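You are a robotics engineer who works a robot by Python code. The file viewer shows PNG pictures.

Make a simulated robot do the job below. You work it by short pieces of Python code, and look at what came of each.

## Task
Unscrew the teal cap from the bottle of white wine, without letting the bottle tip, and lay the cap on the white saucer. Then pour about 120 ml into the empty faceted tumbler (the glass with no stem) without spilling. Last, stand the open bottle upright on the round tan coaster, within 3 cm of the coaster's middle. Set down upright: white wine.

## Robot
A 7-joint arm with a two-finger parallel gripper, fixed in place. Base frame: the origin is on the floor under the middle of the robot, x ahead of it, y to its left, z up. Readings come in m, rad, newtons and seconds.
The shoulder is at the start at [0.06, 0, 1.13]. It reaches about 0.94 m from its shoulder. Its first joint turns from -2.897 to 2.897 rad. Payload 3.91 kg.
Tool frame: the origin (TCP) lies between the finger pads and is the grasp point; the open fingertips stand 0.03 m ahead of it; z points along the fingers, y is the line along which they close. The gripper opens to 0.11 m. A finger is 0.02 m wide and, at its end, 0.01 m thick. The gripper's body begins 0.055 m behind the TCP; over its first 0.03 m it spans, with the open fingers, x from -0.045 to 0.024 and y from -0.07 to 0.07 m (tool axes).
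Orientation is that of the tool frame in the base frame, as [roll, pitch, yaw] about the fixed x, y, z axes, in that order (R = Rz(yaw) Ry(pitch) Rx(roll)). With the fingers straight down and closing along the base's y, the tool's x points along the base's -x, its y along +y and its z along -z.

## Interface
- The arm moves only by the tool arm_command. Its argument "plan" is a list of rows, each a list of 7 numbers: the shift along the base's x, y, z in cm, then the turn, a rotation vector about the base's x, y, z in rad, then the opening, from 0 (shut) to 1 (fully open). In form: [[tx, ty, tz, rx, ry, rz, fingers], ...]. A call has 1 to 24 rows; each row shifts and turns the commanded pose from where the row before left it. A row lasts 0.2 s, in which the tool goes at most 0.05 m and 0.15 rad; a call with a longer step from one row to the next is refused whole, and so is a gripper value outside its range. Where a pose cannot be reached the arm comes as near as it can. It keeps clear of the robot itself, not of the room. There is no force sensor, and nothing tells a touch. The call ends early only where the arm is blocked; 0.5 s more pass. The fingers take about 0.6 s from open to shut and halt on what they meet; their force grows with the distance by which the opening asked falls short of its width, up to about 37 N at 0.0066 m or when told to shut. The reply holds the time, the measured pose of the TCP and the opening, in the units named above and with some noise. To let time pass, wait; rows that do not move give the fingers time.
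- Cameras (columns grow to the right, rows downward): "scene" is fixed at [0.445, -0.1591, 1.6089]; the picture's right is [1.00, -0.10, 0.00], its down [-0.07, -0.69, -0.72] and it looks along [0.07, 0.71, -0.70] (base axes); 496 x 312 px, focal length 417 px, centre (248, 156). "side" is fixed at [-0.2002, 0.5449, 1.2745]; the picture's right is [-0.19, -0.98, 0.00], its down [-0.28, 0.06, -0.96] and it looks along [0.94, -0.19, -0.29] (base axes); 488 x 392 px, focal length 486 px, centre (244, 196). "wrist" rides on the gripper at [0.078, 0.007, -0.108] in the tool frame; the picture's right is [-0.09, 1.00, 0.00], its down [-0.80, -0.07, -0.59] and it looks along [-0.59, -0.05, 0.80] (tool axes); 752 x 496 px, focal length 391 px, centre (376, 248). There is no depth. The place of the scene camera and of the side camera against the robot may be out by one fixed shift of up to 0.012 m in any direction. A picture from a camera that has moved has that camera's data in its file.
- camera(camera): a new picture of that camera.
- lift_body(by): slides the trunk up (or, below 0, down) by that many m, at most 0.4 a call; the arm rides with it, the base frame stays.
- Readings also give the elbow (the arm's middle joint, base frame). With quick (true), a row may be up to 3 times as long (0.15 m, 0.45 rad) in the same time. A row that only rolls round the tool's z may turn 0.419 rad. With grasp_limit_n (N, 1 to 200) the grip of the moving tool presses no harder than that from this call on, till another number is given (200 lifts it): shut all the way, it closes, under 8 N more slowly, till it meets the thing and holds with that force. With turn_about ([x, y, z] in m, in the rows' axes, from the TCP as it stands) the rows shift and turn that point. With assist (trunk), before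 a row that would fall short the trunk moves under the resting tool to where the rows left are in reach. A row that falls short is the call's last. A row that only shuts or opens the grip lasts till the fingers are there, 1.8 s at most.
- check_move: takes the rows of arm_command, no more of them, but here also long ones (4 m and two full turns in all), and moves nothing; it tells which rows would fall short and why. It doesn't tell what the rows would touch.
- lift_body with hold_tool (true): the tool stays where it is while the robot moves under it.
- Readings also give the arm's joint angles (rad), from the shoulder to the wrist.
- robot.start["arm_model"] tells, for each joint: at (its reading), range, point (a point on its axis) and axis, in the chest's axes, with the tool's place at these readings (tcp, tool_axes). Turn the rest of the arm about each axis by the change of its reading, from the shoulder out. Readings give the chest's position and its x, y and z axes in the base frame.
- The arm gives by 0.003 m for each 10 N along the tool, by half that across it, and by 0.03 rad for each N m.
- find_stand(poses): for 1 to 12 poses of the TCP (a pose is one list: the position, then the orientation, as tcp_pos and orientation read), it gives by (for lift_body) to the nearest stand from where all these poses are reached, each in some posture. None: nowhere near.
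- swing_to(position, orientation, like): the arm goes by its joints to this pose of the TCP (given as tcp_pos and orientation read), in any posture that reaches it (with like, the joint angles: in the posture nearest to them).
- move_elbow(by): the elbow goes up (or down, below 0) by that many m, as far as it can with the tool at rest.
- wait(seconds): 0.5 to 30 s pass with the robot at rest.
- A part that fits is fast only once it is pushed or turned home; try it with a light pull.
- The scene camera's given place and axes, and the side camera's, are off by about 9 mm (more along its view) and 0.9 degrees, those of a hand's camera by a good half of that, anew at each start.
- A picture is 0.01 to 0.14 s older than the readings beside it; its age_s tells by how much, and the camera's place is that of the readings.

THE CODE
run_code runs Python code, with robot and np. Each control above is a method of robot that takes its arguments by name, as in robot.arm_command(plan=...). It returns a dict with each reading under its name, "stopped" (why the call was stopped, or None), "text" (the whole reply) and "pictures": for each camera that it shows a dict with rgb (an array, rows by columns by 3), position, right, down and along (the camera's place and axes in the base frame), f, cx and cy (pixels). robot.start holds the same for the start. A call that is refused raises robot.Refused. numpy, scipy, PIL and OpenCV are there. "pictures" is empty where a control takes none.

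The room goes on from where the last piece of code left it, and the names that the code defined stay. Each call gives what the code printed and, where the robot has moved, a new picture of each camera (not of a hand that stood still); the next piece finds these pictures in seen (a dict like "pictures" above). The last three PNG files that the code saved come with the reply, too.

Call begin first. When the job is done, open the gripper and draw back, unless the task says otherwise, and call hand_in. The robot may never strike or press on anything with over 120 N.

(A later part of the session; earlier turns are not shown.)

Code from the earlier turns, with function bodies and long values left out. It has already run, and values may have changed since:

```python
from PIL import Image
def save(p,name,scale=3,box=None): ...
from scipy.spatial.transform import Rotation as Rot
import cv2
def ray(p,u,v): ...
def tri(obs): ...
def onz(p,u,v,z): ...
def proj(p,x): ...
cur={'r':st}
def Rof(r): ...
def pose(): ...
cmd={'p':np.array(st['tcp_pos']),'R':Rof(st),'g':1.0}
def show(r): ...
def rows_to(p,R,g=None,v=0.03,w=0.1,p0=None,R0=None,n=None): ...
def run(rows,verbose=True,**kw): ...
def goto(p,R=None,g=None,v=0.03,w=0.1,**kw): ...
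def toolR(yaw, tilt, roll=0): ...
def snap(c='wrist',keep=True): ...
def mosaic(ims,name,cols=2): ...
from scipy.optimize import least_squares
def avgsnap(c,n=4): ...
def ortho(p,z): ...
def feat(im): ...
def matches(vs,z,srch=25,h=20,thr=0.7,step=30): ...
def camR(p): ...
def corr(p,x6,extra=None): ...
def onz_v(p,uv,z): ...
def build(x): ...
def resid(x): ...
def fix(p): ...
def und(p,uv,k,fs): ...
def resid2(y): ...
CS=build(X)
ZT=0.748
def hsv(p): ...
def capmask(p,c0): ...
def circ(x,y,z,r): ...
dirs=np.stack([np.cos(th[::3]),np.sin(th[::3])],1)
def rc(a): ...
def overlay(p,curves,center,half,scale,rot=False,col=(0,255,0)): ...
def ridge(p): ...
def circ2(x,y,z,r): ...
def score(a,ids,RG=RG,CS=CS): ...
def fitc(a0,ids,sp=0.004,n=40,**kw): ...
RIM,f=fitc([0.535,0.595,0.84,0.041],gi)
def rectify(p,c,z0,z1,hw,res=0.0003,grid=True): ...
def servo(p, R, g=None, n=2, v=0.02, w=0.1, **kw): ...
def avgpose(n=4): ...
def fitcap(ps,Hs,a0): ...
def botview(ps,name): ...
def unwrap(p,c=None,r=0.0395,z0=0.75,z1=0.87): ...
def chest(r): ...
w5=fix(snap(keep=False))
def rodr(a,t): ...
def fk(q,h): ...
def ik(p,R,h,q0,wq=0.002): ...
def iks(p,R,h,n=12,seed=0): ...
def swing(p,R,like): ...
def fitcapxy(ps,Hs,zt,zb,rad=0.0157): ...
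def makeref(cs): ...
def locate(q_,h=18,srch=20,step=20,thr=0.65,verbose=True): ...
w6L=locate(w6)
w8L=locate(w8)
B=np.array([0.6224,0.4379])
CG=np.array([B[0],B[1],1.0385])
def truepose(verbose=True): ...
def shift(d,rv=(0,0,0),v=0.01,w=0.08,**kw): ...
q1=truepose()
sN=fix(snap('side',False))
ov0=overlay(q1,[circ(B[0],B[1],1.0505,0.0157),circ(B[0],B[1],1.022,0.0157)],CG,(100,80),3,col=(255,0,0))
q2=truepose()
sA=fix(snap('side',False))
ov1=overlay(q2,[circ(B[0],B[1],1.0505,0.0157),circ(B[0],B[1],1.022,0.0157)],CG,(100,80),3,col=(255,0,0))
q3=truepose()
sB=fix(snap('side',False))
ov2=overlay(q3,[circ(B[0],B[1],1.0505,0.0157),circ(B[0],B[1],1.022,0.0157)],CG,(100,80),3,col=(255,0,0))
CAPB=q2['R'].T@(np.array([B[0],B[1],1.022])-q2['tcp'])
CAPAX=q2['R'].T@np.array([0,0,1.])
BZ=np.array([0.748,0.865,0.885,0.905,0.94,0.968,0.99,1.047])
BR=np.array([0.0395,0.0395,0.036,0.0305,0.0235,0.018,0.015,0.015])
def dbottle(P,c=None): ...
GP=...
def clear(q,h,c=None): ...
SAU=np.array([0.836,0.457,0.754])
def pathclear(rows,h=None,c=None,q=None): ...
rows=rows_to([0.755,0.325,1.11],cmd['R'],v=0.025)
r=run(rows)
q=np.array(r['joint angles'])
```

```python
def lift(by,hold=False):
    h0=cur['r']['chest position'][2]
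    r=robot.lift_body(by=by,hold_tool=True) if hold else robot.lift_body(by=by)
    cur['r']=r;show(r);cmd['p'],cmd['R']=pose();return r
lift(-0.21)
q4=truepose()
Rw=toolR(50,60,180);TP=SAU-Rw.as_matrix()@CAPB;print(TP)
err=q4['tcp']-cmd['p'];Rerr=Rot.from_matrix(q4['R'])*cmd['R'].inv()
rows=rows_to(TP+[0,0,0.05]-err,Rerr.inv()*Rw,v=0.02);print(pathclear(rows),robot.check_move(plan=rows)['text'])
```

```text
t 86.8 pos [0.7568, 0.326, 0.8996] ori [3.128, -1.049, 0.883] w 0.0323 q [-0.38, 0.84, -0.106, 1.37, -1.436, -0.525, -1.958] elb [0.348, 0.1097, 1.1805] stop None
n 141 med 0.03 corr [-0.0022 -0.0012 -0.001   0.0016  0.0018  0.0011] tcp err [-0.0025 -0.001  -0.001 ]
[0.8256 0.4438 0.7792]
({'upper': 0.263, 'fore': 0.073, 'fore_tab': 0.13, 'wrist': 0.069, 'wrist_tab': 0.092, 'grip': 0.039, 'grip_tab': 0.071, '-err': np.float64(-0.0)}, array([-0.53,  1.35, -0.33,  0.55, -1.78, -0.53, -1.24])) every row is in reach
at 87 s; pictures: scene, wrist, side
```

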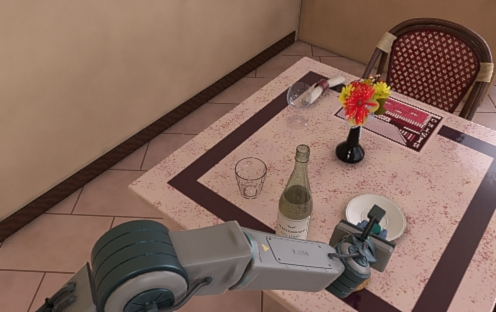

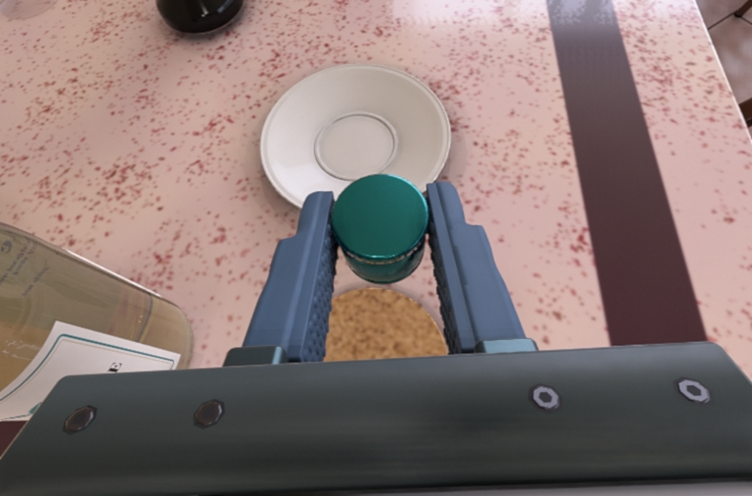

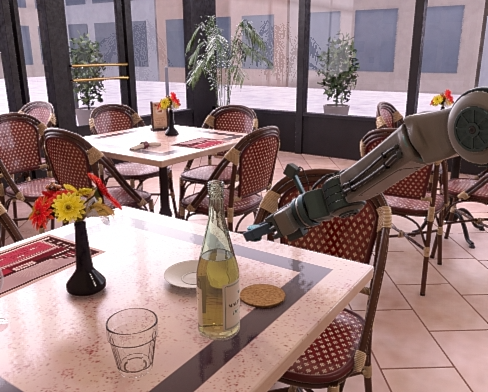

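```python
r=run(rows);robot.wait(seconds=0.5)
q5=truepose();print(q5['tcp']+q5['R']@CAPB,q5['R']@CAPAX,clear(np.array(r['joint angles']),r['chest position'][2]))
SV=[CS[2],CS[3],q3,q4,w6L,locate(w5)];RGs=[ridge(q_) for q_ in SV]
SF,f=fitc([0.84,0.461,0.753,0.031],range(len(SV)),sp=0.002,n=20,RG=RGs,CS=SV);print('saucer floor ring',SF,f)
mosaic([overlay(q_,[circ(*SF)],SF[:3],(100,80),3,col=(255,0,0)) for q_ in (q4,q5)],'o.png',2)
```

```text
t 89.2 pos [0.8284, 0.443, 0.8294] ori [3.137, -1.052, 0.874] w 0.0323 q [-0.518, 1.349, -0.309, 0.55, -1.777, -0.52, -1.262] elb [0.3953, 0.1775, 0.998] stop None
n 80 med 0.06 corr [-0.0018 -0.0002 -0.0013  0.0037  0.0019  0.0027] tcp err [-0.0021  0.0003 -0.0012]
[0.8368 0.4566 0.8031] [ 0.0017 -0.0059  1.    ] {'upper': 0.263, 'fore': 0.074, 'fore_tab': 0.127, 'wrist': 0.07, 'wrist_tab': 0.09, 'grip': 0.041, 'grip_tab': 0.068}
n 21 med 0.03 corr [-0.0001 -0.0002 -0.0002 -0.0002  0.0028  0.0004] tcp err [-0.0003 -0.0002 -0.0002]
saucer floor ring [0.8399 0.4606 0.7538 0.0324] -0.07100019486299412
at 90 s; pictures: scene, wrist, side, o.png
```

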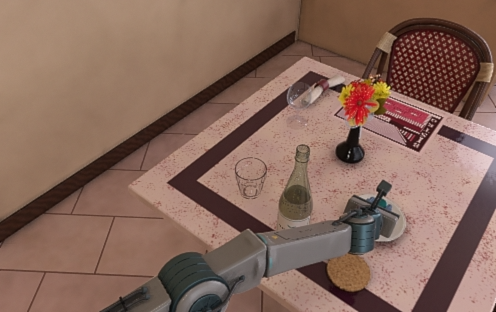

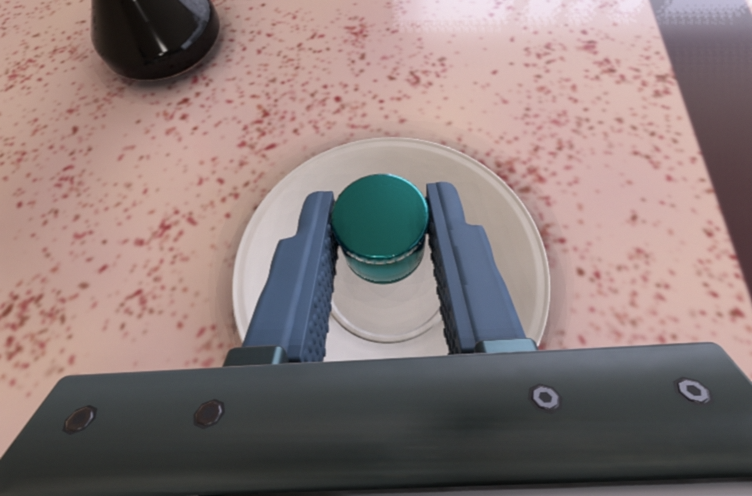

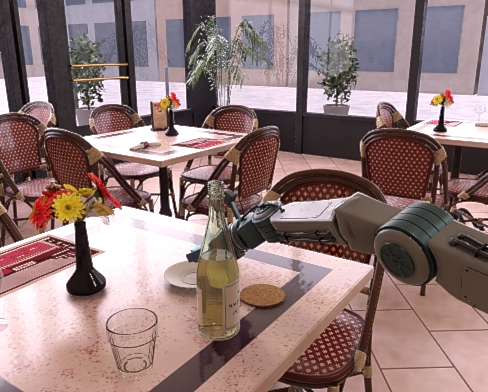

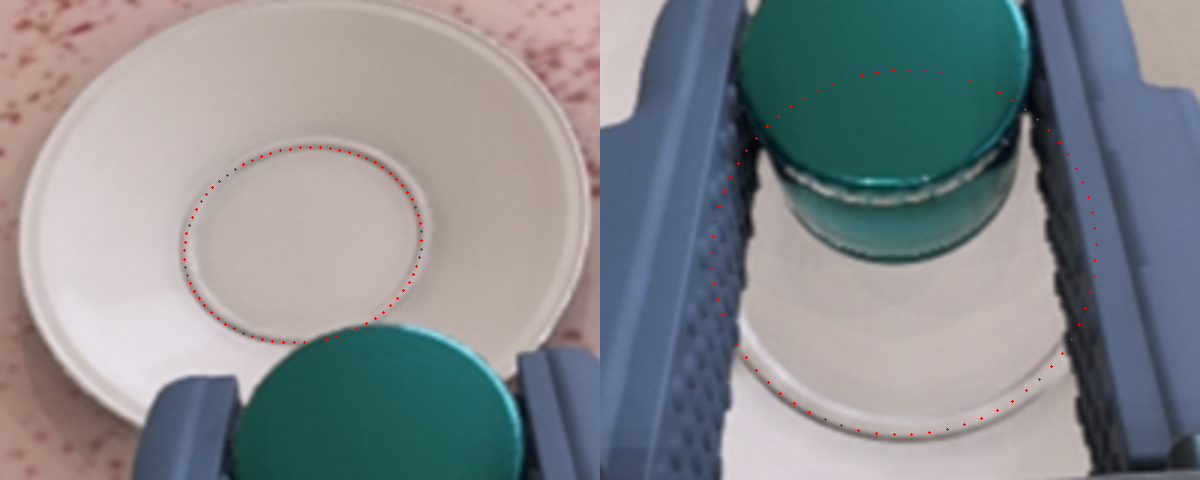

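```python
r=shift([0,0,-0.043],v=0.008);robot.wait(seconds=0.5);print(*chest(r))
ims=[]
for i in range(4):
    q6=truepose(False);print('cap bottom',q6['tcp']+q6['R']@CAPB);ims.append(q6['rgb'][130:350,270:490])
    r=shift([0,0,-0.002],verbose=False);r=robot.wait(seconds=0.5);cur['r']=r;print(r['tcp_pos'],*chest(r))
q6=truepose(False);print('cap bottom',q6['tcp']+q6['R']@CAPB);ims.append(q6['rgb'][130:350,270:490])
mosaic(ims,'m.png',5)
```

```text
t 91.4 pos [0.8274, 0.4421, 0.7852] ori [3.137, -1.052, 0.874] w 0.0323 q [-0.506, 1.415, -0.269, 0.529, -1.731, -0.489, -1.347] elb [0.3958, 0.1765, 0.9755] stop None
chest [0.0008, -0.0001, 0.9513] tilt [0.0002 0.0003]
cap bottom [0.8359 0.4545 0.7598]
[0.8275, 0.4433, 0.7844] chest [0.0007, -0.0002, 0.9513] tilt [0.0001 0.0002]
cap bottom [0.8367 0.4565 0.7566]
[0.8281, 0.443, 0.7817] chest [0.0007, -0.0002, 0.9513] tilt [0.0001 0.0002]
cap bottom [0.8374 0.4542 0.7555]
[0.8275, 0.4435, 0.7797] chest [0.0006, -0.0002, 0.9513] tilt [0.     0.0002]
cap bottom [0.8376 0.4573 0.753 ]
[0.827, 0.4434, 0.7796] chest [0.0004, -0.0004, 0.9513] tilt [-0.0002  0.    ]
cap bottom [0.8362 0.4561 0.7535]
at 96 s; pictures: scene, wrist, side, m.png
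```

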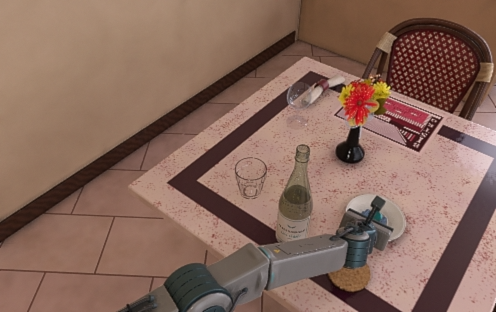

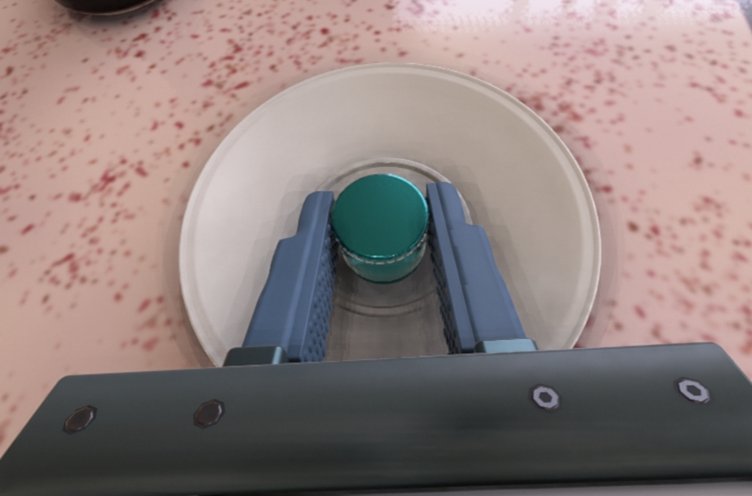

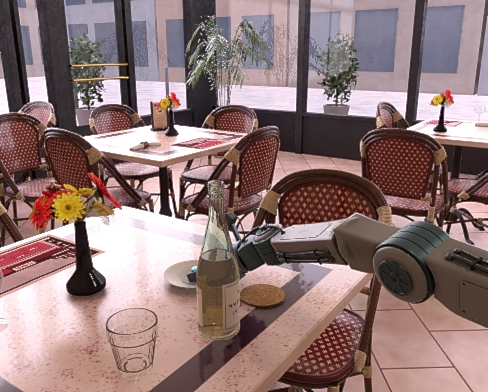

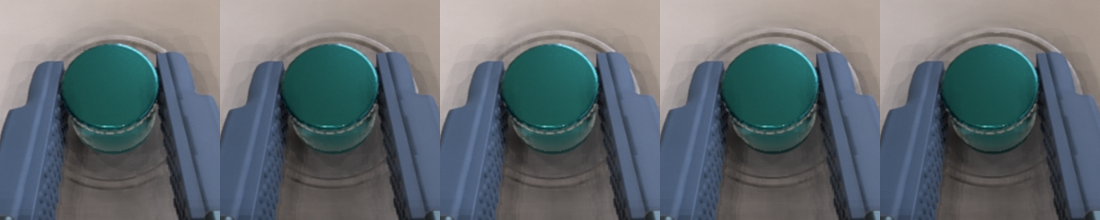

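```python
shift([0,0,0.0015],verbose=False)
run([[0,0,0,0,0,0,0.33]]);run([[0,0,0,0,0,0,0.40]])
shift([0,0,0.05],v=0.01)
rows=rows_to([0.755,0.325,0.90],cmd['R'],v=0.02);print(pathclear(rows))
run(rows)
q7=truepose()
```

```text
t 97.2 pos [0.8267, 0.4433, 0.7793] ori [3.132, -1.051, 0.881] w 0.0362 q [-0.508, 1.426, -0.269, 0.524, -1.728, -0.482, -1.354] elb [0.3965, 0.179, 0.9733] stop None
t 97.8 pos [0.827, 0.4444, 0.7798] ori [3.135, -1.054, 0.877] w 0.0445 q [-0.506, 1.426, -0.265, 0.525, -1.724, -0.482, -1.36] elb [0.3975, 0.177, 0.972] stop None
t 99.3 pos [0.8267, 0.443, 0.8288] ori [3.13, -1.049, 0.882] w 0.0445 q [-0.524, 1.333, -0.309, 0.583, -1.754, -0.517, -1.295] elb [0.3929, 0.1819, 1.0062] stop None
({'upper': 0.272, 'fore': 0.084, 'fore_tab': 0.139, 'wrist': 0.071, 'wrist_tab': 0.101, 'grip': 0.042, 'grip_tab': 0.08, '-err': np.float64(-0.0)}, array([-0.41,  0.84, -0.15,  1.37, -1.43, -0.55, -1.94]))
t 101.4 pos [0.7553, 0.322, 0.8986] ori [3.13, -1.051, 0.882] w 0.0445 q [-0.367, 0.836, -0.091, 1.377, -1.44, -0.524, -1.969] elb [0.3479, 0.108, 1.1776] stop None
n 134 med 0.04 corr [-0.0015 -0.0025 -0.0025  0.0002  0.0018  0.0015] tcp err [-0.0018 -0.0025 -0.0026]
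at 101 s; pictures: scene, wrist, side
```

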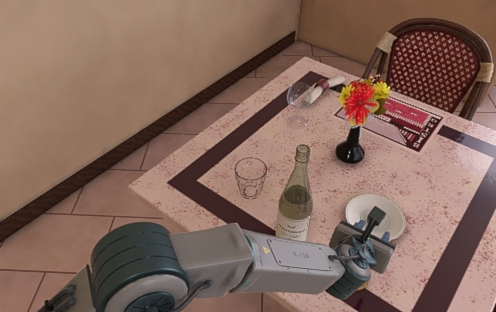

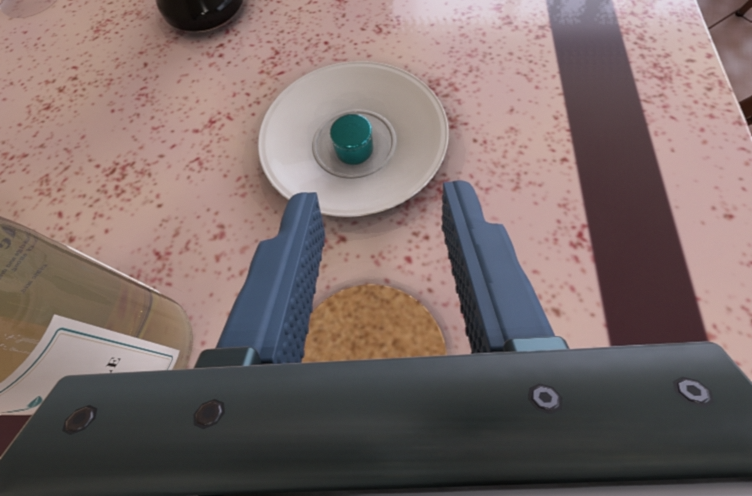

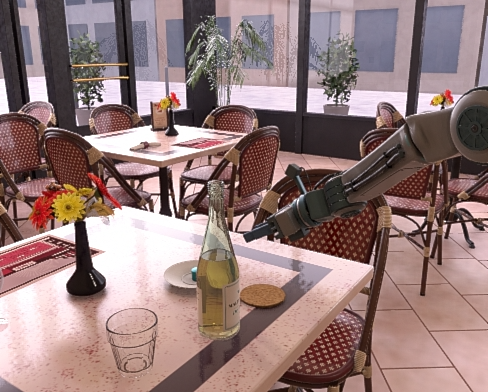

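```python
GL=np.array([RIM[0],RIM[1]]);ZG=0.850;LM=1.0465-ZG   # grasp height, TCP to mouth
def pourpose(yaw,a,lipz,back=0.017):
    d=np.array([np.cos(np.radians(yaw+90)),np.sin(np.radians(yaw+90)),0]);R=toolR(yaw,90,180-a)
    ax=R.as_matrix()[:,0];dn=np.cos(np.radians(a))*d-np.sin(np.radians(a))*np.array([0,0,1.])
    lip=np.r_[GL,lipz]-back*d
    return lip-0.012*dn-LM*ax,R
print(toolR(30,90,180-80).as_matrix())
for h in (0.95,1.05):
  for yaw in (15,25,35):
    for q0 in ([-0.6,0.9,0,1.8,0.4,-1.0,2.7],):
        q=np.array(q0);print('h',h,'yaw',yaw)
        for nm,(p_,R_) in [('pre',(np.r_[B,ZG]-0.12*toolR(yaw,90,180).as_matrix()[:,2],toolR(yaw,90,180))),('grasp',(np.r_[B,ZG],toolR(yaw,90,180))),('p40',(np.r_[B,0.90],toolR(yaw,90,140))),('p80',pourpose(yaw,80,0.88)),('coaster',(np.array([0.735,0.325,ZG+0.005]),toolR(yaw-12,90,180)))]:
            q,e=ik(p_,R_,h,q);o=clear(q,h);print('  ',nm,p_.round(3),q.round(2),round(e,4),o.get('fore_tab'),o['wrist_tab'] if 'wrist_tab' in o else None,o['grip_tab'])
```

```text
[[-0.4924  0.0868  0.866 ]
 [ 0.8529 -0.1504  0.5   ]
 [ 0.1736  0.9848 -0.    ]]
h 0.95 yaw 15
   pre [0.506 0.407 0.85 ] [-0.81  0.84  0.17  2.05  0.67 -1.45  2.88] 0.0 None None 0.057
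   grasp [0.622 0.438 0.85 ] [-0.73  0.95  0.12  1.7   0.57 -1.2   2.8 ] 0.0 0.047 0.052 0.057
   p40 [0.622 0.438 0.9  ] [-0.87  0.85 -0.07  1.73  0.65 -1.07  2.16] 0.0 0.097 0.102 0.069
   p80 [0.591 0.389 0.858] [-1.    0.88 -0.27  1.92  0.61 -1.16  1.71] 0.0 None 0.06 0.028
   coaster [0.735 0.325 0.855] [-0.55  1.    0.05  1.56  0.61 -1.09  2.78] 0.0 0.052 0.057 0.062
h 0.95 yaw 25
   pre [0.514 0.387 0.85 ] [-0.71  0.81  0.16  2.15  0.38 -1.44  2.97] 0.0 None None 0.057
   grasp [0.622 0.438 0.85 ] [-0.66  0.93  0.12  1.76  0.32 -1.16  2.91] 0.0 0.047 0.052 0.057
   p40 [0.622 0.438 0.9  ] [-0.83  0.82 -0.1   1.78  0.37 -1.04  2.33] 0.0 0.097 0.102 0.069
   p80 [0.626 0.402 0.858] [-0.96  0.92 -0.34  1.84  0.33 -1.1   1.87] 0.0 None 0.06 0.028
   coaster [0.735 0.325 0.855] [-0.49  0.97  0.06  1.62  0.34 -1.06  2.92] 0.0 0.052 0.057 0.062
h 0.95 yaw 35
   pre [0.524 0.369 0.85 ] [-0.52  0.81  0.21  2.19  0.05 -1.43  2.98] 0.0 None None 0.057
   grasp [0.622 0.438 0.85 ] [-0.53  0.93  0.2   1.78  0.04 -1.14  2.96] 0.0 0.047 0.052 0.057
   p40 [0.622 0.438 0.9  ] [-0.71  0.81 -0.03  1.81  0.08 -1.05  2.42] 0.0 0.097 0.102 0.069
   p80 [0.658 0.42  0.858] [-0.82  0.95 -0.28  1.72  0.05 -1.07  1.95] 0.0 0.055 0.06 0.028
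   coaster [0.735 0.325 0.855] [-0.35  0.97  0.16  1.64  0.05 -1.04  2.98] 0.0 0.052 0.057 0.062
h 1.05 yaw 15
   pre [0.506 0.407 0.85 ] [-0.81  1.1   0.17  1.94  0.62 -1.57  2.95] 0.0 None None 0.057
   grasp [0.622 0.438 0.85 ] [-0.73  1.18  0.11  1.59  0.53 -1.29  2.87] 0.0 0.047 0.052 0.057
   p40 [0.622 0.438 0.9  ] [-0.87  1.06 -0.08  1.65  0.63 -1.18  2.26] 0.0 0.097 0.102 0.069
   p80 [0.591 0.389 0.858] [-1.02  1.13 -0.28  1.81  0.65 -1.24  1.82] 0.0 None 0.06 0.028
   coaster [0.735 0.325 0.855] [-0.56  1.22  0.04  1.44  0.57 -1.17  2.85] 0.0 0.052 0.057 0.062
h 1.05 yaw 25
   pre [0.514 0.387 0.85 ] [-0.68  1.09  0.18  2.03  0.32 -1.59  2.98] 0.0 None None 0.057
   grasp [0.622 0.438 0.85 ] [-0.64  1.17  0.14  1.64  0.27 -1.28  2.93] 0.0 0.047 0.052 0.057
   p40 [0.622 0.438 0.9  ] [-0.81  1.04 -0.08  1.71  0.36 -1.18  2.37] 0.0 0.097 0.102 0.069
   p80 [0.626 0.402 0.858] [-0.94  1.15 -0.32  1.74  0.38 -1.21  1.92] 0.0 None 0.06 0.028
   coaster [0.735 0.325 0.855] [-0.48  1.2   0.08  1.51  0.3  -1.17  2.94] 0.0 0.052 0.057 0.062
h 1.05 yaw 35
   pre [0.524 0.369 0.85 ] [-0.54  1.08  0.18  2.07  0.01 -1.58  2.98] 0.0 None None 0.057
   grasp [0.622 0.438 0.85 ] [-0.55  1.16  0.18  1.67  0.01 -1.26  2.98] 0.0 0.047 0.052 0.057
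   p40 [0.622 0.438 0.9  ] [-0.73  1.03 -0.06  1.74  0.09 -1.2   2.46] 0.0 0.097 0.102 0.069
   p80 [0.658 0.42  0.858] [-0.84  1.19 -0.31  1.61  0.11 -1.18  1.99] 0.0 0.055 0.06 0.028
   coaster [0.735 0.325 0.855] [-0.35  1.19  0.17  1.53  0.01 -1.15  2.98] 0.0 0.052 0.057 0.062
at 101 s; pictures: none, as the robot has not moved
```

```python
h=0.951
for yaw in (10,15,20):
    q=np.array([-0.81,0.84,0.0,2.05,-2.45,1.45,-0.2]);print('yaw',yaw)
    for nm,(p_,R_) in [('pre',(np.r_[B,ZG]-0.12*toolR(yaw,90,180).as_matrix()[:,2],toolR(yaw,90,180))),('grasp',(np.r_[B,ZG],toolR(yaw,90,180))),('p40',(np.r_[B,0.90],toolR(yaw,90,140))),('p80',pourpose(yaw,80,0.88)),('up',(np.r_[B,0.9],toolR(yaw,90,180))),('coaster',(np.array([0.735,0.325,ZG+0.005]),toolR(yaw-15,90,180)))]:
        q,e=ik(p_,R_,h,q);o=clear(q,h);print('  ',nm,p_.round(3),q.round(2),round(e,4))
rows=rows_to([0.66,0.21,0.96],cmd['R'],v=0.03);print(pathclear(rows))
run(rows)
qa=np.array(cur['r']['joint angles'])
pp=np.array([0.56,0.20,0.97]);RR=toolR(-5,90,180)
qb,e=ik(pp,RR,h,np.array([-0.5,0.6,0.0,2.05,-2.5,1.3,-0.3]));print(qb,e)
for t in np.linspace(0,1,9):
    qq=qa+(qb-qa)*t;a,b,c=fk(qq,h);print(a,b[:,2],clear(qq,h))
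```

```text
yaw 10
   pre [0.504 0.417 0.85 ] [-0.92  0.86  0.11  1.98 -2.32  1.42 -0.28] 0.0
   grasp [0.622 0.438 0.85 ] [-0.81  0.97  0.04  1.66 -2.42  1.19 -0.36] 0.0
   p40 [0.622 0.438 0.9  ] [-0.93  0.87 -0.12  1.69 -2.35  1.06 -1.03] 0.0
   p80 [0.573 0.385 0.858] [-1.08  0.88 -0.29  1.93 -2.37  1.16 -1.47] 0.0
   up [0.622 0.438 0.9  ] [-0.82  0.86  0.03  1.69 -2.39  1.13 -0.41] 0.0
   coaster [0.735 0.325 0.855] [-0.65  1.03 -0.03  1.48 -2.3   1.09 -0.43] 0.0
yaw 15
   pre [0.506 0.407 0.85 ] [-0.89  0.84  0.08  2.05 -2.45  1.41 -0.21] 0.0
   grasp [0.622 0.438 0.85 ] [-0.79  0.95  0.03  1.7  -2.54  1.17 -0.29] 0.0
   p40 [0.622 0.438 0.9  ] [-0.94  0.85 -0.17  1.73 -2.48  1.03 -0.93] 0.0
   p80 [0.591 0.389 0.858] [-1.08  0.9  -0.37  1.92 -2.51  1.12 -1.37] 0.0
   up [0.622 0.438 0.9  ] [-0.81  0.85  0.    1.73 -2.51  1.09 -0.32] 0.0
   coaster [0.735 0.325 0.855] [-0.65  1.01 -0.06  1.53 -2.42  1.06 -0.34] 0.0
yaw 20
   pre [0.51  0.397 0.85 ] [-0.86  0.82  0.05  2.11 -2.59  1.41 -0.15] 0.0
   grasp [0.622 0.438 0.85 ] [-0.78  0.94  0.01  1.73 -2.66  1.15 -0.22] 0.0
   p40 [0.622 0.438 0.9  ] [-0.94  0.85 -0.21  1.76 -2.61  1.02 -0.82] 0.0
   p80 [0.609 0.394 0.858] [-1.08  0.93 -0.43  1.88 -2.65  1.09 -1.27] 0.0
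   up [0.622 0.438 0.9  ] [-0.8   0.83 -0.02  1.76 -2.64  1.07 -0.24] 0.0
   coaster [0.735 0.325 0.855] [-0.64  0.99 -0.09  1.57 -2.55  1.04 -0.25] 0.0
({'upper': 0.392, 'fore': 0.198, 'fore_tab': 0.21, 'wrist': 0.146, 'wrist_tab': 0.172, 'grip': 0.094, 'grip_tab': 0.15, '-err': np.float64(-0.0)}, array([-0.26,  0.48, -0.14,  1.84, -1.42, -0.66, -2.13]))
t 103.1 pos [0.6602, 0.2075, 0.9588] ori [3.13, -1.051, 0.882] w 0.0445 q [-0.248, 0.48, -0.129, 1.845, -1.407, -0.668, -2.147] elb [0.2634, 0.0483, 1.2718] stop None
[-0.569   0.4446  0.0753  2.3008 -2.3833  1.2973 -0.2937] 5.103362576934638e-06
[0.6591 0.2072 0.9581] [ 0.5597  0.6629 -0.4973] {'upper': 0.498, 'fore': 0.305, 'wrist': 0.247, 'grip': 0.197, 'grip_tab': 0.198}
[0.6414 0.1989 0.9098] [ 0.5587  0.4969 -0.664 ] {'upper': 0.494, 'fore': 0.284, 'wrist': 0.233, 'grip': 0.181, 'grip_tab': 0.163}
[0.6247 0.1837 0.8769] [ 0.574   0.3054 -0.7598] {'upper': 0.492, 'fore': 0.267, 'wrist': 0.225, 'grip': 0.171, 'grip_tab': 0.139}
[0.6119 0.1668 0.8606] [ 0.6174  0.1151 -0.7782] {'upper': 0.489, 'fore': 0.255, 'wrist': 0.22, 'grip': 0.169, 'grip_tab': 0.118}
[0.6035 0.1536 0.8604] [ 0.6908 -0.0464 -0.7215] {'upper': 0.488, 'fore': 0.247, 'wrist': 0.218, 'grip': 0.172, 'grip_tab': 0.106}
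[0.5979 0.1488 0.8745] [ 0.7851 -0.1554 -0.5995] {'upper': 0.487, 'fore': 0.244, 'wrist': 0.217, 'grip': 0.173, 'grip_tab': 0.105}
[0.5917 0.1552 0.8999] [ 0.8824 -0.1977 -0.4269] {'upper': 0.486, 'fore': 0.247, 'wrist': 0.215, 'grip': 0.173, 'grip_tab': 0.117}
[0.5804 0.1731 0.9329] [ 0.9601 -0.1712 -0.2212] {'upper': 0.486, 'fore': 0.254, 'wrist': 0.215, 'grip': 0.172, 'grip_tab': 0.142}
[0.56 0.2  0.97] [ 0.9962 -0.0872  0.    ] {'upper': 0.487, 'fore': 0.266, 'wrist': 0.218, 'grip': 0.162, 'grip_tab': 0.177}
at 103 s; pictures: scene, wrist, side
```

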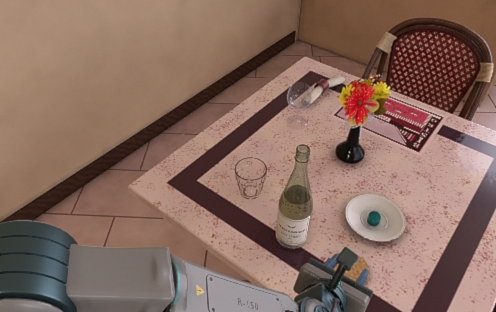

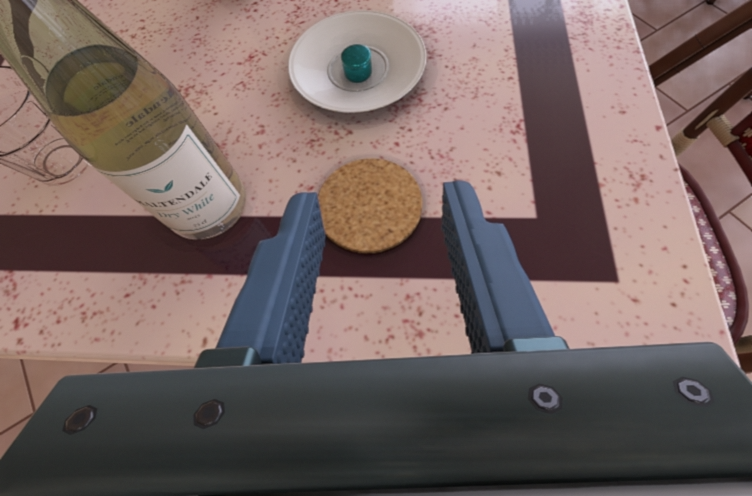

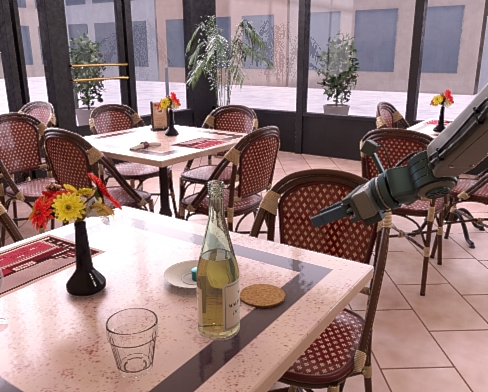

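```python
qc1=truepose()
try:
    r=swing(pp,RR,qb)
except robot.Refused as e:
    print('refused',e)
```

```text
n 103 med 0.03 corr [-0.0015 -0.0016 -0.0006 -0.0001  0.0009  0.0003] tcp err [-0.0016 -0.0016 -0.0006]
solution.py:74: UserWarning: Gimbal lock detected. Setting third angle to zero since it is not possible to uniquely determine all angles.
t 106.1 pos [0.5606, 0.201, 0.9693] ori [2.862, -1.568, 0.193] w 0.0445 q [-0.567, 0.442, 0.079, 2.3, -2.379, 1.293, -0.3] elb [0.2264, 0.1082, 1.2763] stop None
at 106 s; pictures: scene, wrist, side
```

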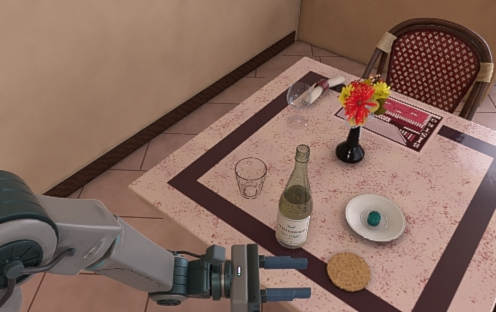

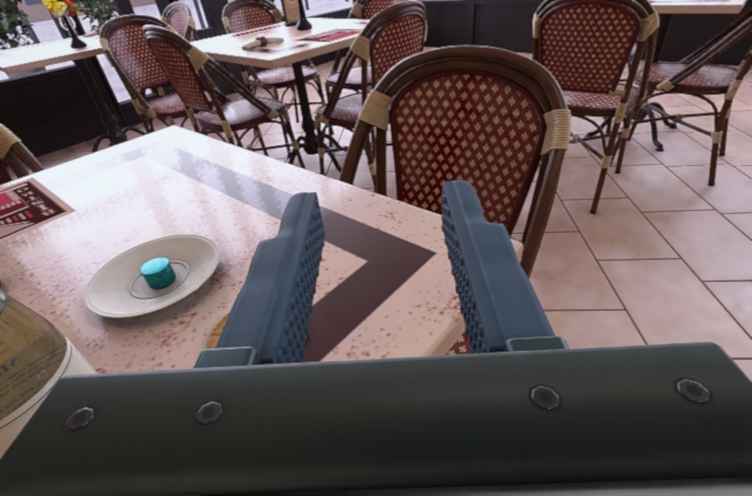

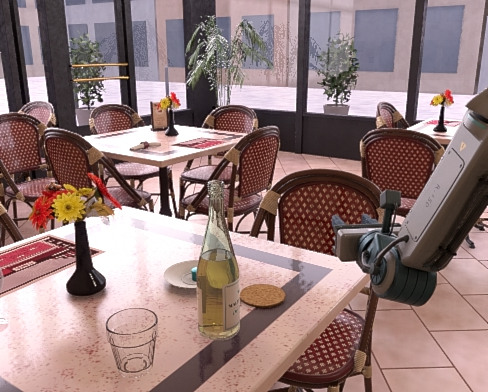

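```python
import warnings;warnings.filterwarnings('ignore')
def go(p,R,g=None,v=0.03,w=0.1,minc=0.02,c=None):
    rows=rows_to(p,R,g,v,w);b,q=pathclear(rows,c=c)
    t=robot.check_move(plan=rows[:24])['text']
    bad=[k for k,v_ in b.items() if k!='-err' and v_<minc]
    if bad or 'every row' not in t: raise RuntimeError(str((b,q,t)))
    return run(rows)
RG_=toolR(15,90,180)
go([0.49,0.33,0.96],toolR(8,90,180),g=1.0)
go([0.49,0.40,0.96],RG_);robot.wait(seconds=0.5);b1=truepose()
go([0.45,0.52,0.86],toolR(35,85,180));robot.wait(seconds=0.5);g1=truepose()
go([0.50,0.405,0.87],RG_);robot.wait(seconds=0.5);b2=truepose()
mosaic([b1['rgb'],g1['rgb'],b2['rgb']],'m.png')
```

```text
t 107.6 pos [0.4902, 0.3286, 0.9605] ori [2.79, -1.567, 0.493] w 0.1095 q [-0.749, 0.487, 0.202, 2.274, -2.334, 1.361, -0.346] elb [0.2081, 0.1506, 1.2688] stop None
t 108.7 pos [0.489, 0.3989, 0.96] ori [0.993, -1.567, 2.41] w 0.1095 q [-0.792, 0.552, 0.223, 2.145, -2.395, 1.307, -0.396] elb [0.2149, 0.1722, 1.2539] stop None
n 79 med 0.04 corr [-0.0028 -0.0005 -0.0018 -0.0001 -0.0009  0.002 ] tcp err [-0.0028 -0.0003 -0.0017]
t 110.9 pos [0.4499, 0.5216, 0.8586] ori [3.126, -1.483, 0.626] w 0.1095 q [-0.864, 0.815, 0.251, 1.972, -2.677, 1.225, -0.33] elb [0.2494, 0.2355, 1.1825] stop None
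n 62 med 0.08 corr [-0.0024 -0.002  -0.0013  0.0015  0.0013  0.0035] tcp err [-0.0027 -0.0016 -0.0013]
t 112.9 pos [0.5008, 0.4063, 0.8701] ori [-2.268, -1.568, -0.612] w 0.1095 q [-0.808, 0.787, 0.192, 2.075, -2.457, 1.429, -0.283] elb [0.2583, 0.2185, 1.1915] stop None
n 56 med 0.07 corr [-0.0027 -0.0004 -0.0031  0.0022 -0.0006  0.003 ] tcp err [-0.0028  0.     -0.0029]
at 113 s; pictures: scene, wrist, side, m.png
```

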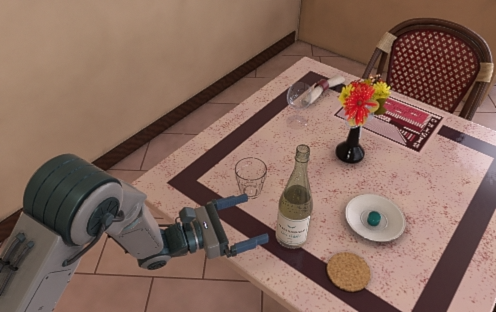

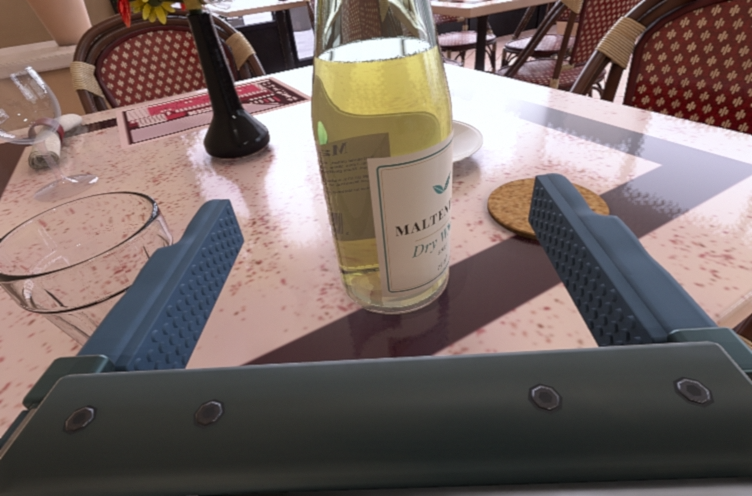

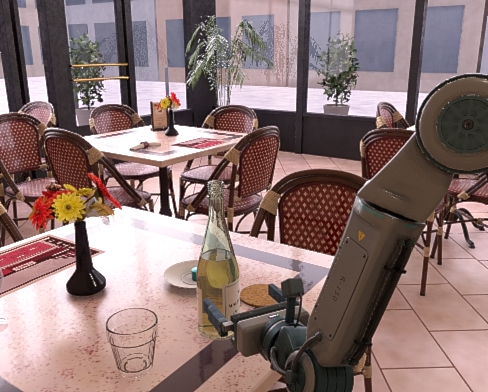

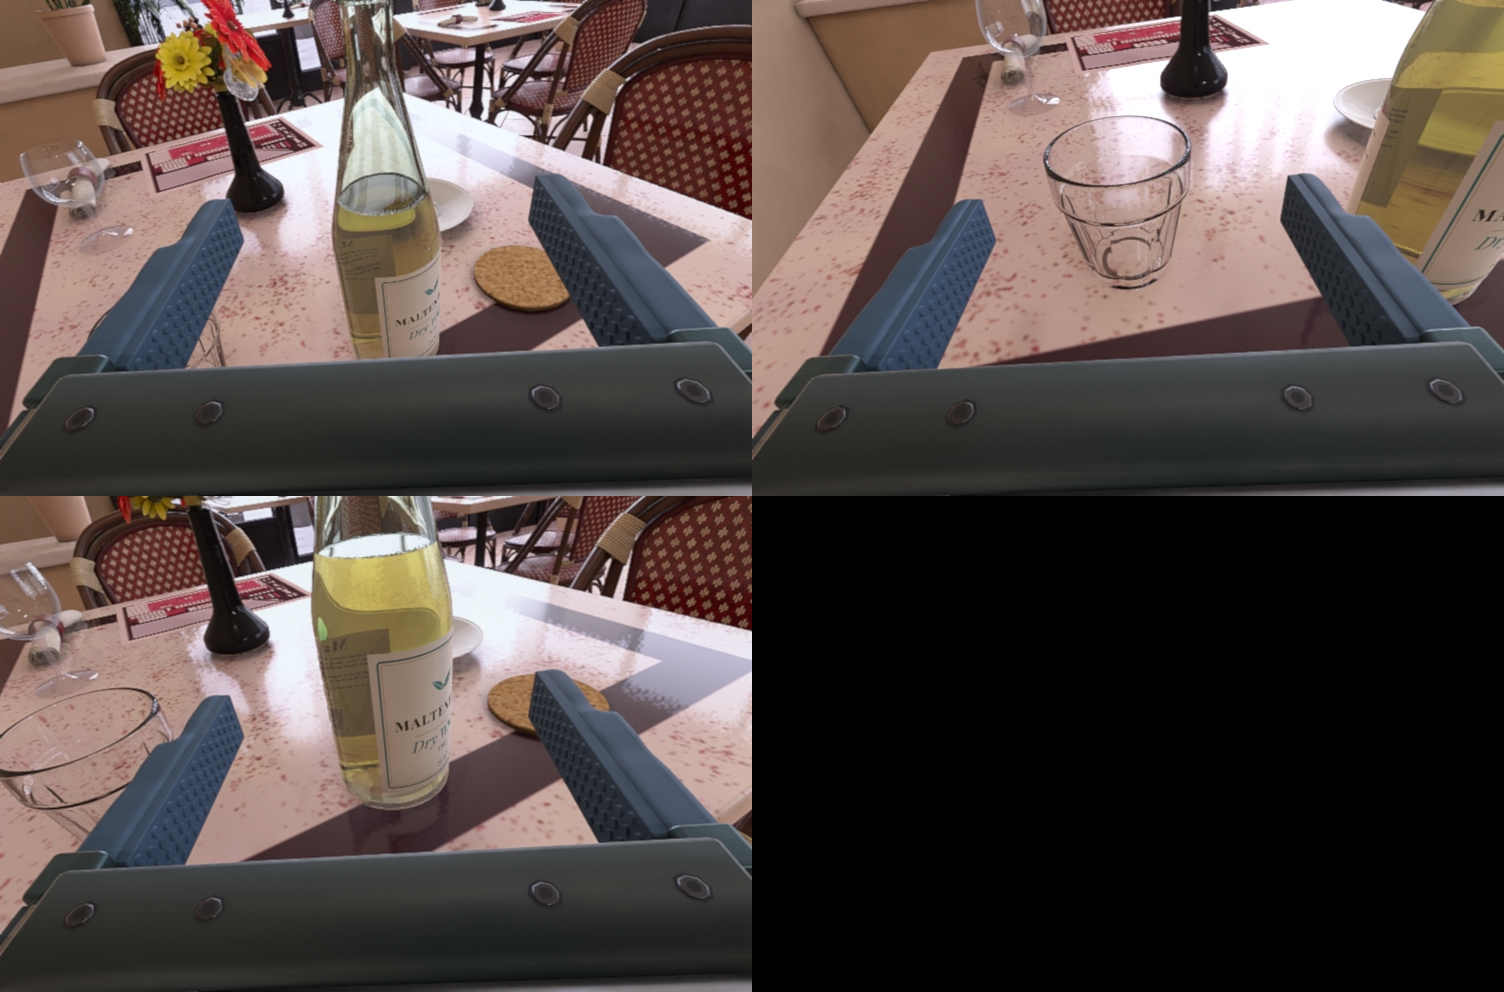

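```python
mosaic([rectify(q_,B,0.73,1.0,0.055,res=0.00022) for q_ in (b1,b2,fix(snap('side',False)))],'m.png',3)
mosaic([rectify(q_,GL,0.725,0.87,0.055,res=0.00018) for q_ in (g1,locate(CS[8]))],'o.png',2)
# coaster
def corkmask(q_,c0):
    rgb=cv2.GaussianBlur(cv2.resize(np.asarray(q_['rgb']).astype(np.float32),None,fx=3,fy=3,interpolation=cv2.INTER_CUBIC),(0,0),2)
    m=((rgb[...,1]-rgb[...,2])>0.27*rgb[...,1]).astype(np.uint8)
    u=proj(q_,c0)*3;n,l,s,c=cv2.connectedComponentsWithStats(m)
    k=min((i for i in range(1,n) if s[i,4]>1000),key=lambda i:np.linalg.norm(c[i]-u))
    ct=max(cv2.findContours((l==k).astype(np.uint8),cv2.RETR_EXTERNAL,cv2.CHAIN_APPROX_NONE)[0],key=len)
    return (cv2.convexHull(ct)[:,0]+0.5)/3
ps=[CS[1],CS[2],CS[3],CS[4],w8L];hs=[corkmask(q_,[0.735,0.325,0.752]) for q_ in ps]
def rco(a):
    r=[]
    for q_,h_ in zip(ps,hs):
        uv=proj(q_,np.vstack([circ(a[0],a[1],a[2],a[3]),circ(a[0],a[1],ZT+0.001,a[3])]));r.append((uv@dirs.T).max(0)-(h_@dirs.T).max(0))
    return np.concatenate(r)
s=least_squares(rco,[0.735,0.325,0.753,0.05],x_scale=0.001,loss='soft_l1');CO=s.x;print(CO,np.abs(s.fun).mean())
mosaic([overlay(q_,[circ(*CO),circ(CO[0],CO[1],ZT,CO[3])],CO[:3],(75,60),4) for q_ in (qc1,b1,b2)],'c.png',3)
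```

```text
n 79 med 0.06 corr [-0.0001 -0.0001  0.     -0.0001 -0.0003  0.0002] tcp err [-0.0001 -0.0001  0.0001]
[0.734  0.3248 0.752  0.0494] 0.36336141646486164
at 113 s; pictures: m.png, o.png, c.png
```

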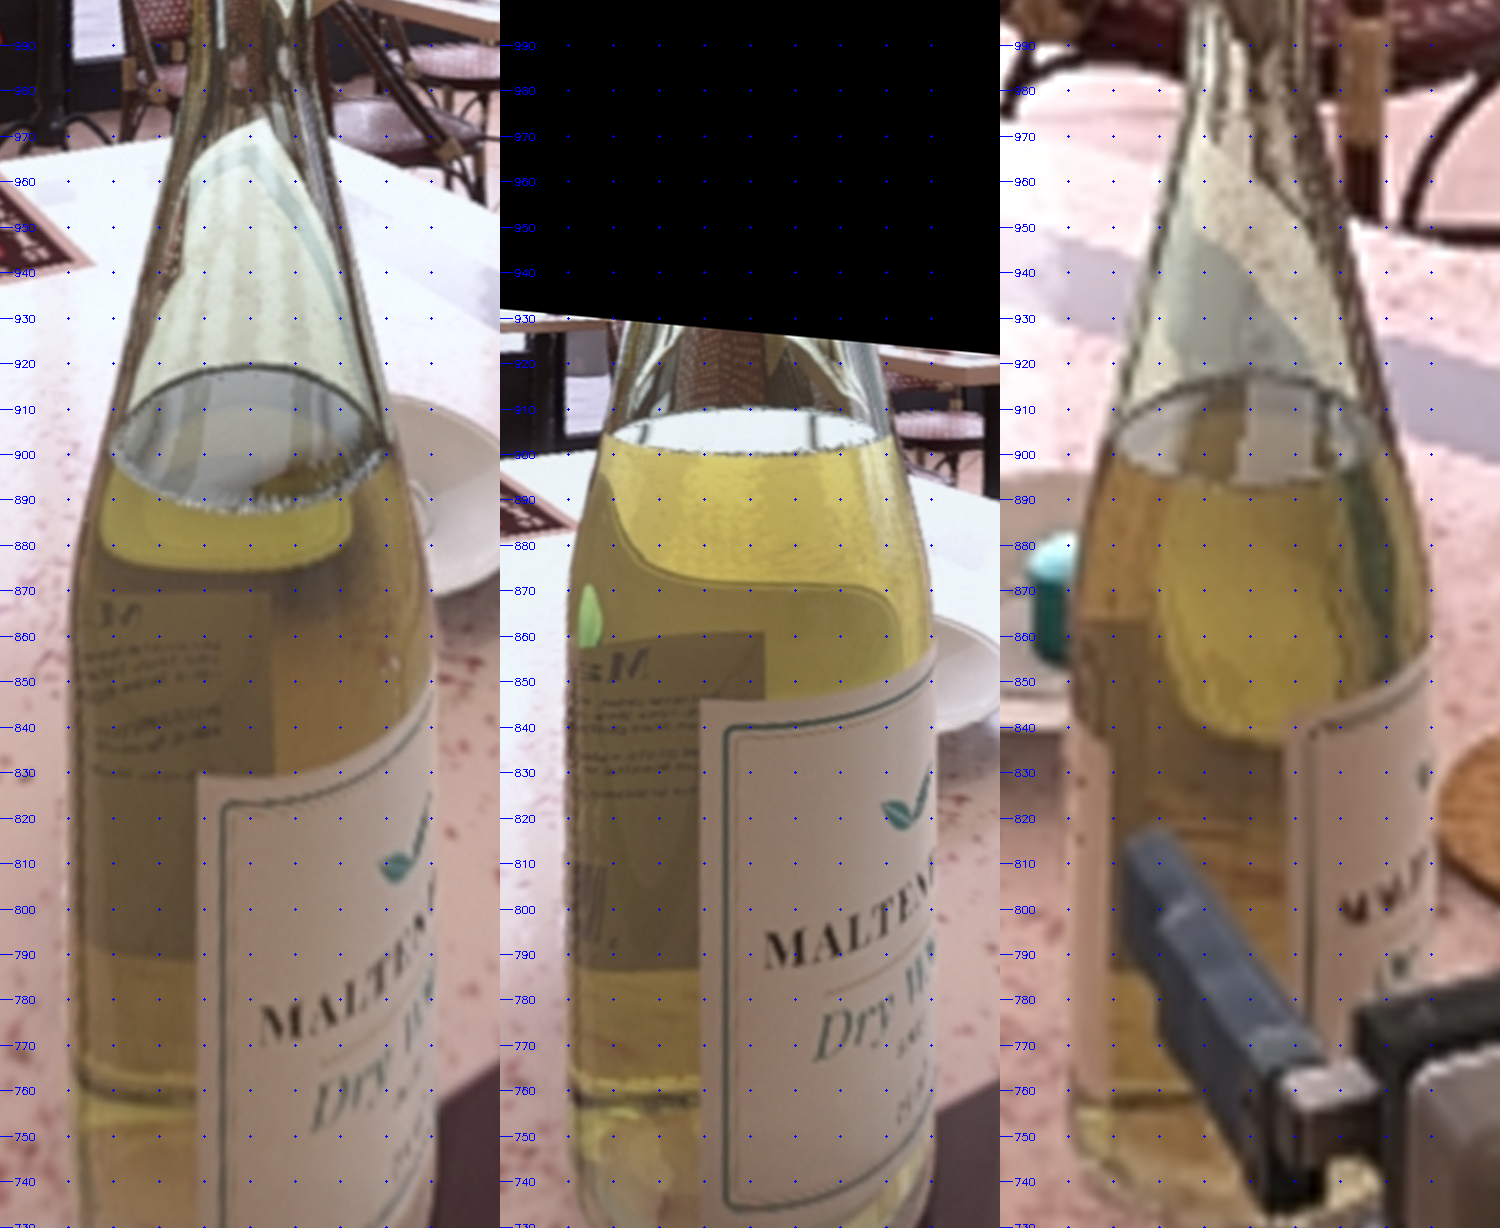

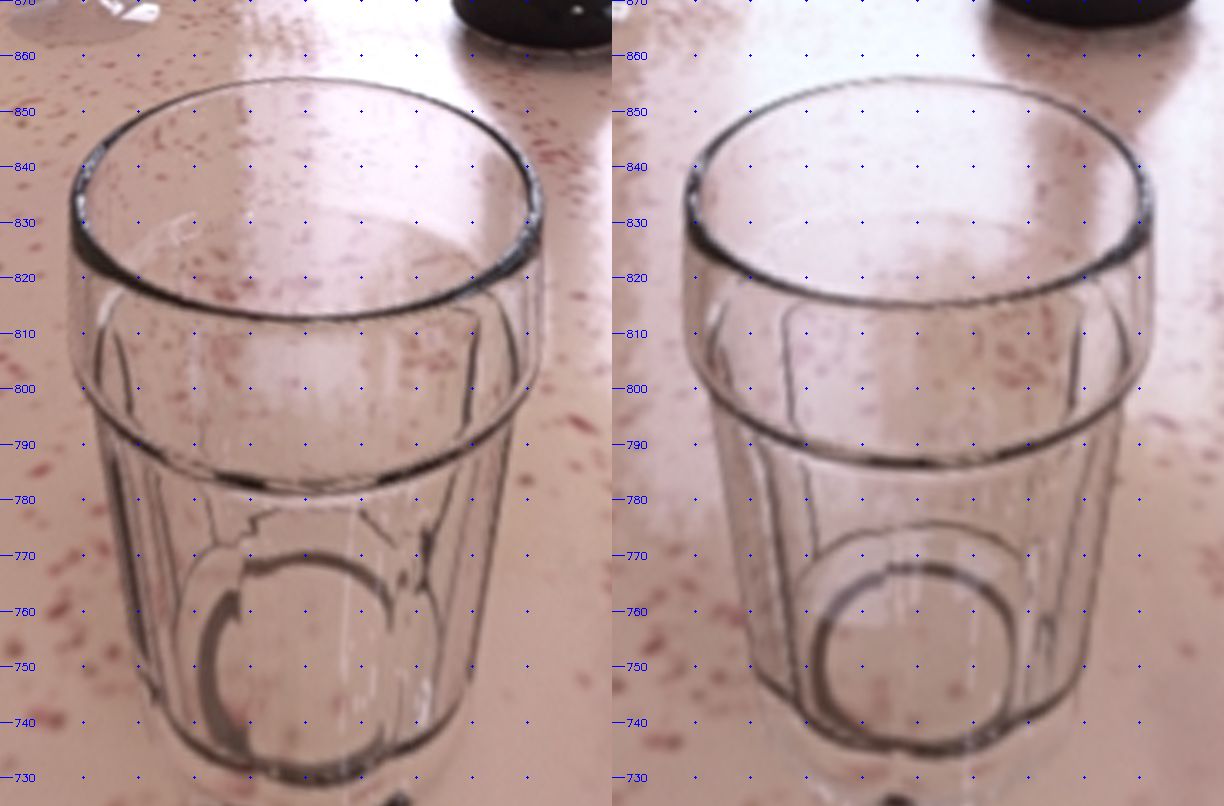

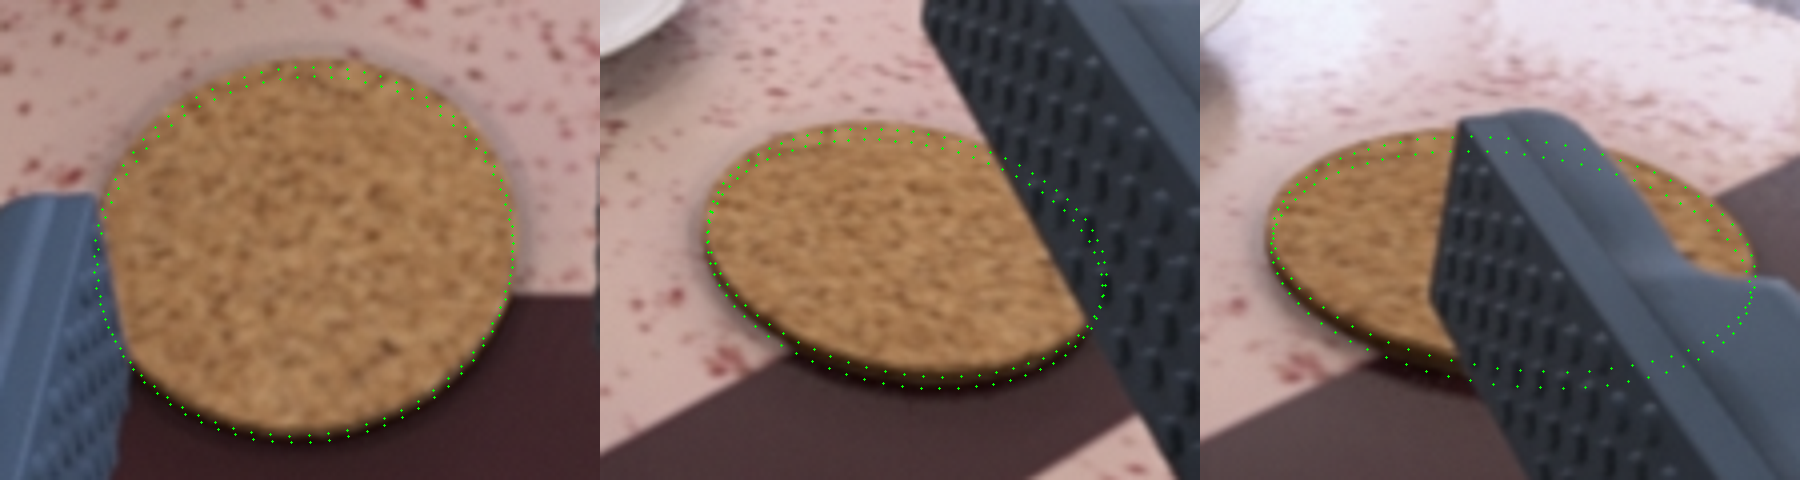

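```python
ZG=0.848;LM=1.0465-ZG
zg=RG_.as_matrix()[:,2]
def correct(q_,p,R,**kw):
    return shift(np.asarray(p)-q_['tcp'],(R*Rot.from_matrix(q_['R']).inv()).as_rotvec(),**kw)
correct(b2,np.r_[B,ZG]-0.085*zg,RG_,v=0.015);robot.wait(seconds=0.5)
b3=truepose();print(b3['R'].T@(np.r_[B,ZG]-b3['tcp']))
correct(b3,np.r_[B,ZG]+0.003*zg,RG_,v=0.015);robot.wait(seconds=0.5)
b4=truepose();print(b4['R'].T@(np.r_[B,ZG]-b4['tcp']),(Rot.from_matrix(b4['R'])*RG_.inv()).as_rotvec())
im=overlay(b4,[circ(B[0],B[1],z,0.0395) for z in (0.84,0.86)],np.r_[B,0.85],(230,170),2,col=(255,0,0));Image.fromarray(im).save('m.png')
```

```text
t 114.5 pos [0.5436, 0.4162, 0.8504] ori [-2.473, -1.566, -0.409] w 0.1095 q [-0.764, 0.867, 0.173, 1.955, -2.517, 1.377, -0.295] elb [0.2828, 0.2236, 1.1688] stop None
n 51 med 0.06 corr [-0.002  -0.0007 -0.0039  0.0023  0.0014  0.0041] tcp err [-0.0022 -0.0002 -0.004 ]
[ 0.0019 -0.      0.0839]
t 116.5 pos [0.6271, 0.4369, 0.8513] ori [1.384, -1.559, 2.02] w 0.1095 q [-0.716, 0.956, 0.124, 1.686, -2.573, 1.192, -0.36] elb [0.3073, 0.22, 1.1404] stop None
n 34 med 0.06 corr [-0.0028 -0.0015 -0.0033  0.0017  0.0022  0.0022] tcp err [-0.003  -0.0012 -0.0035]
[ 0.0002 -0.0025 -0.001 ] [-0.0089 -0.003   0.0028]
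at 117 s; pictures: scene, wrist, side, m.png
```

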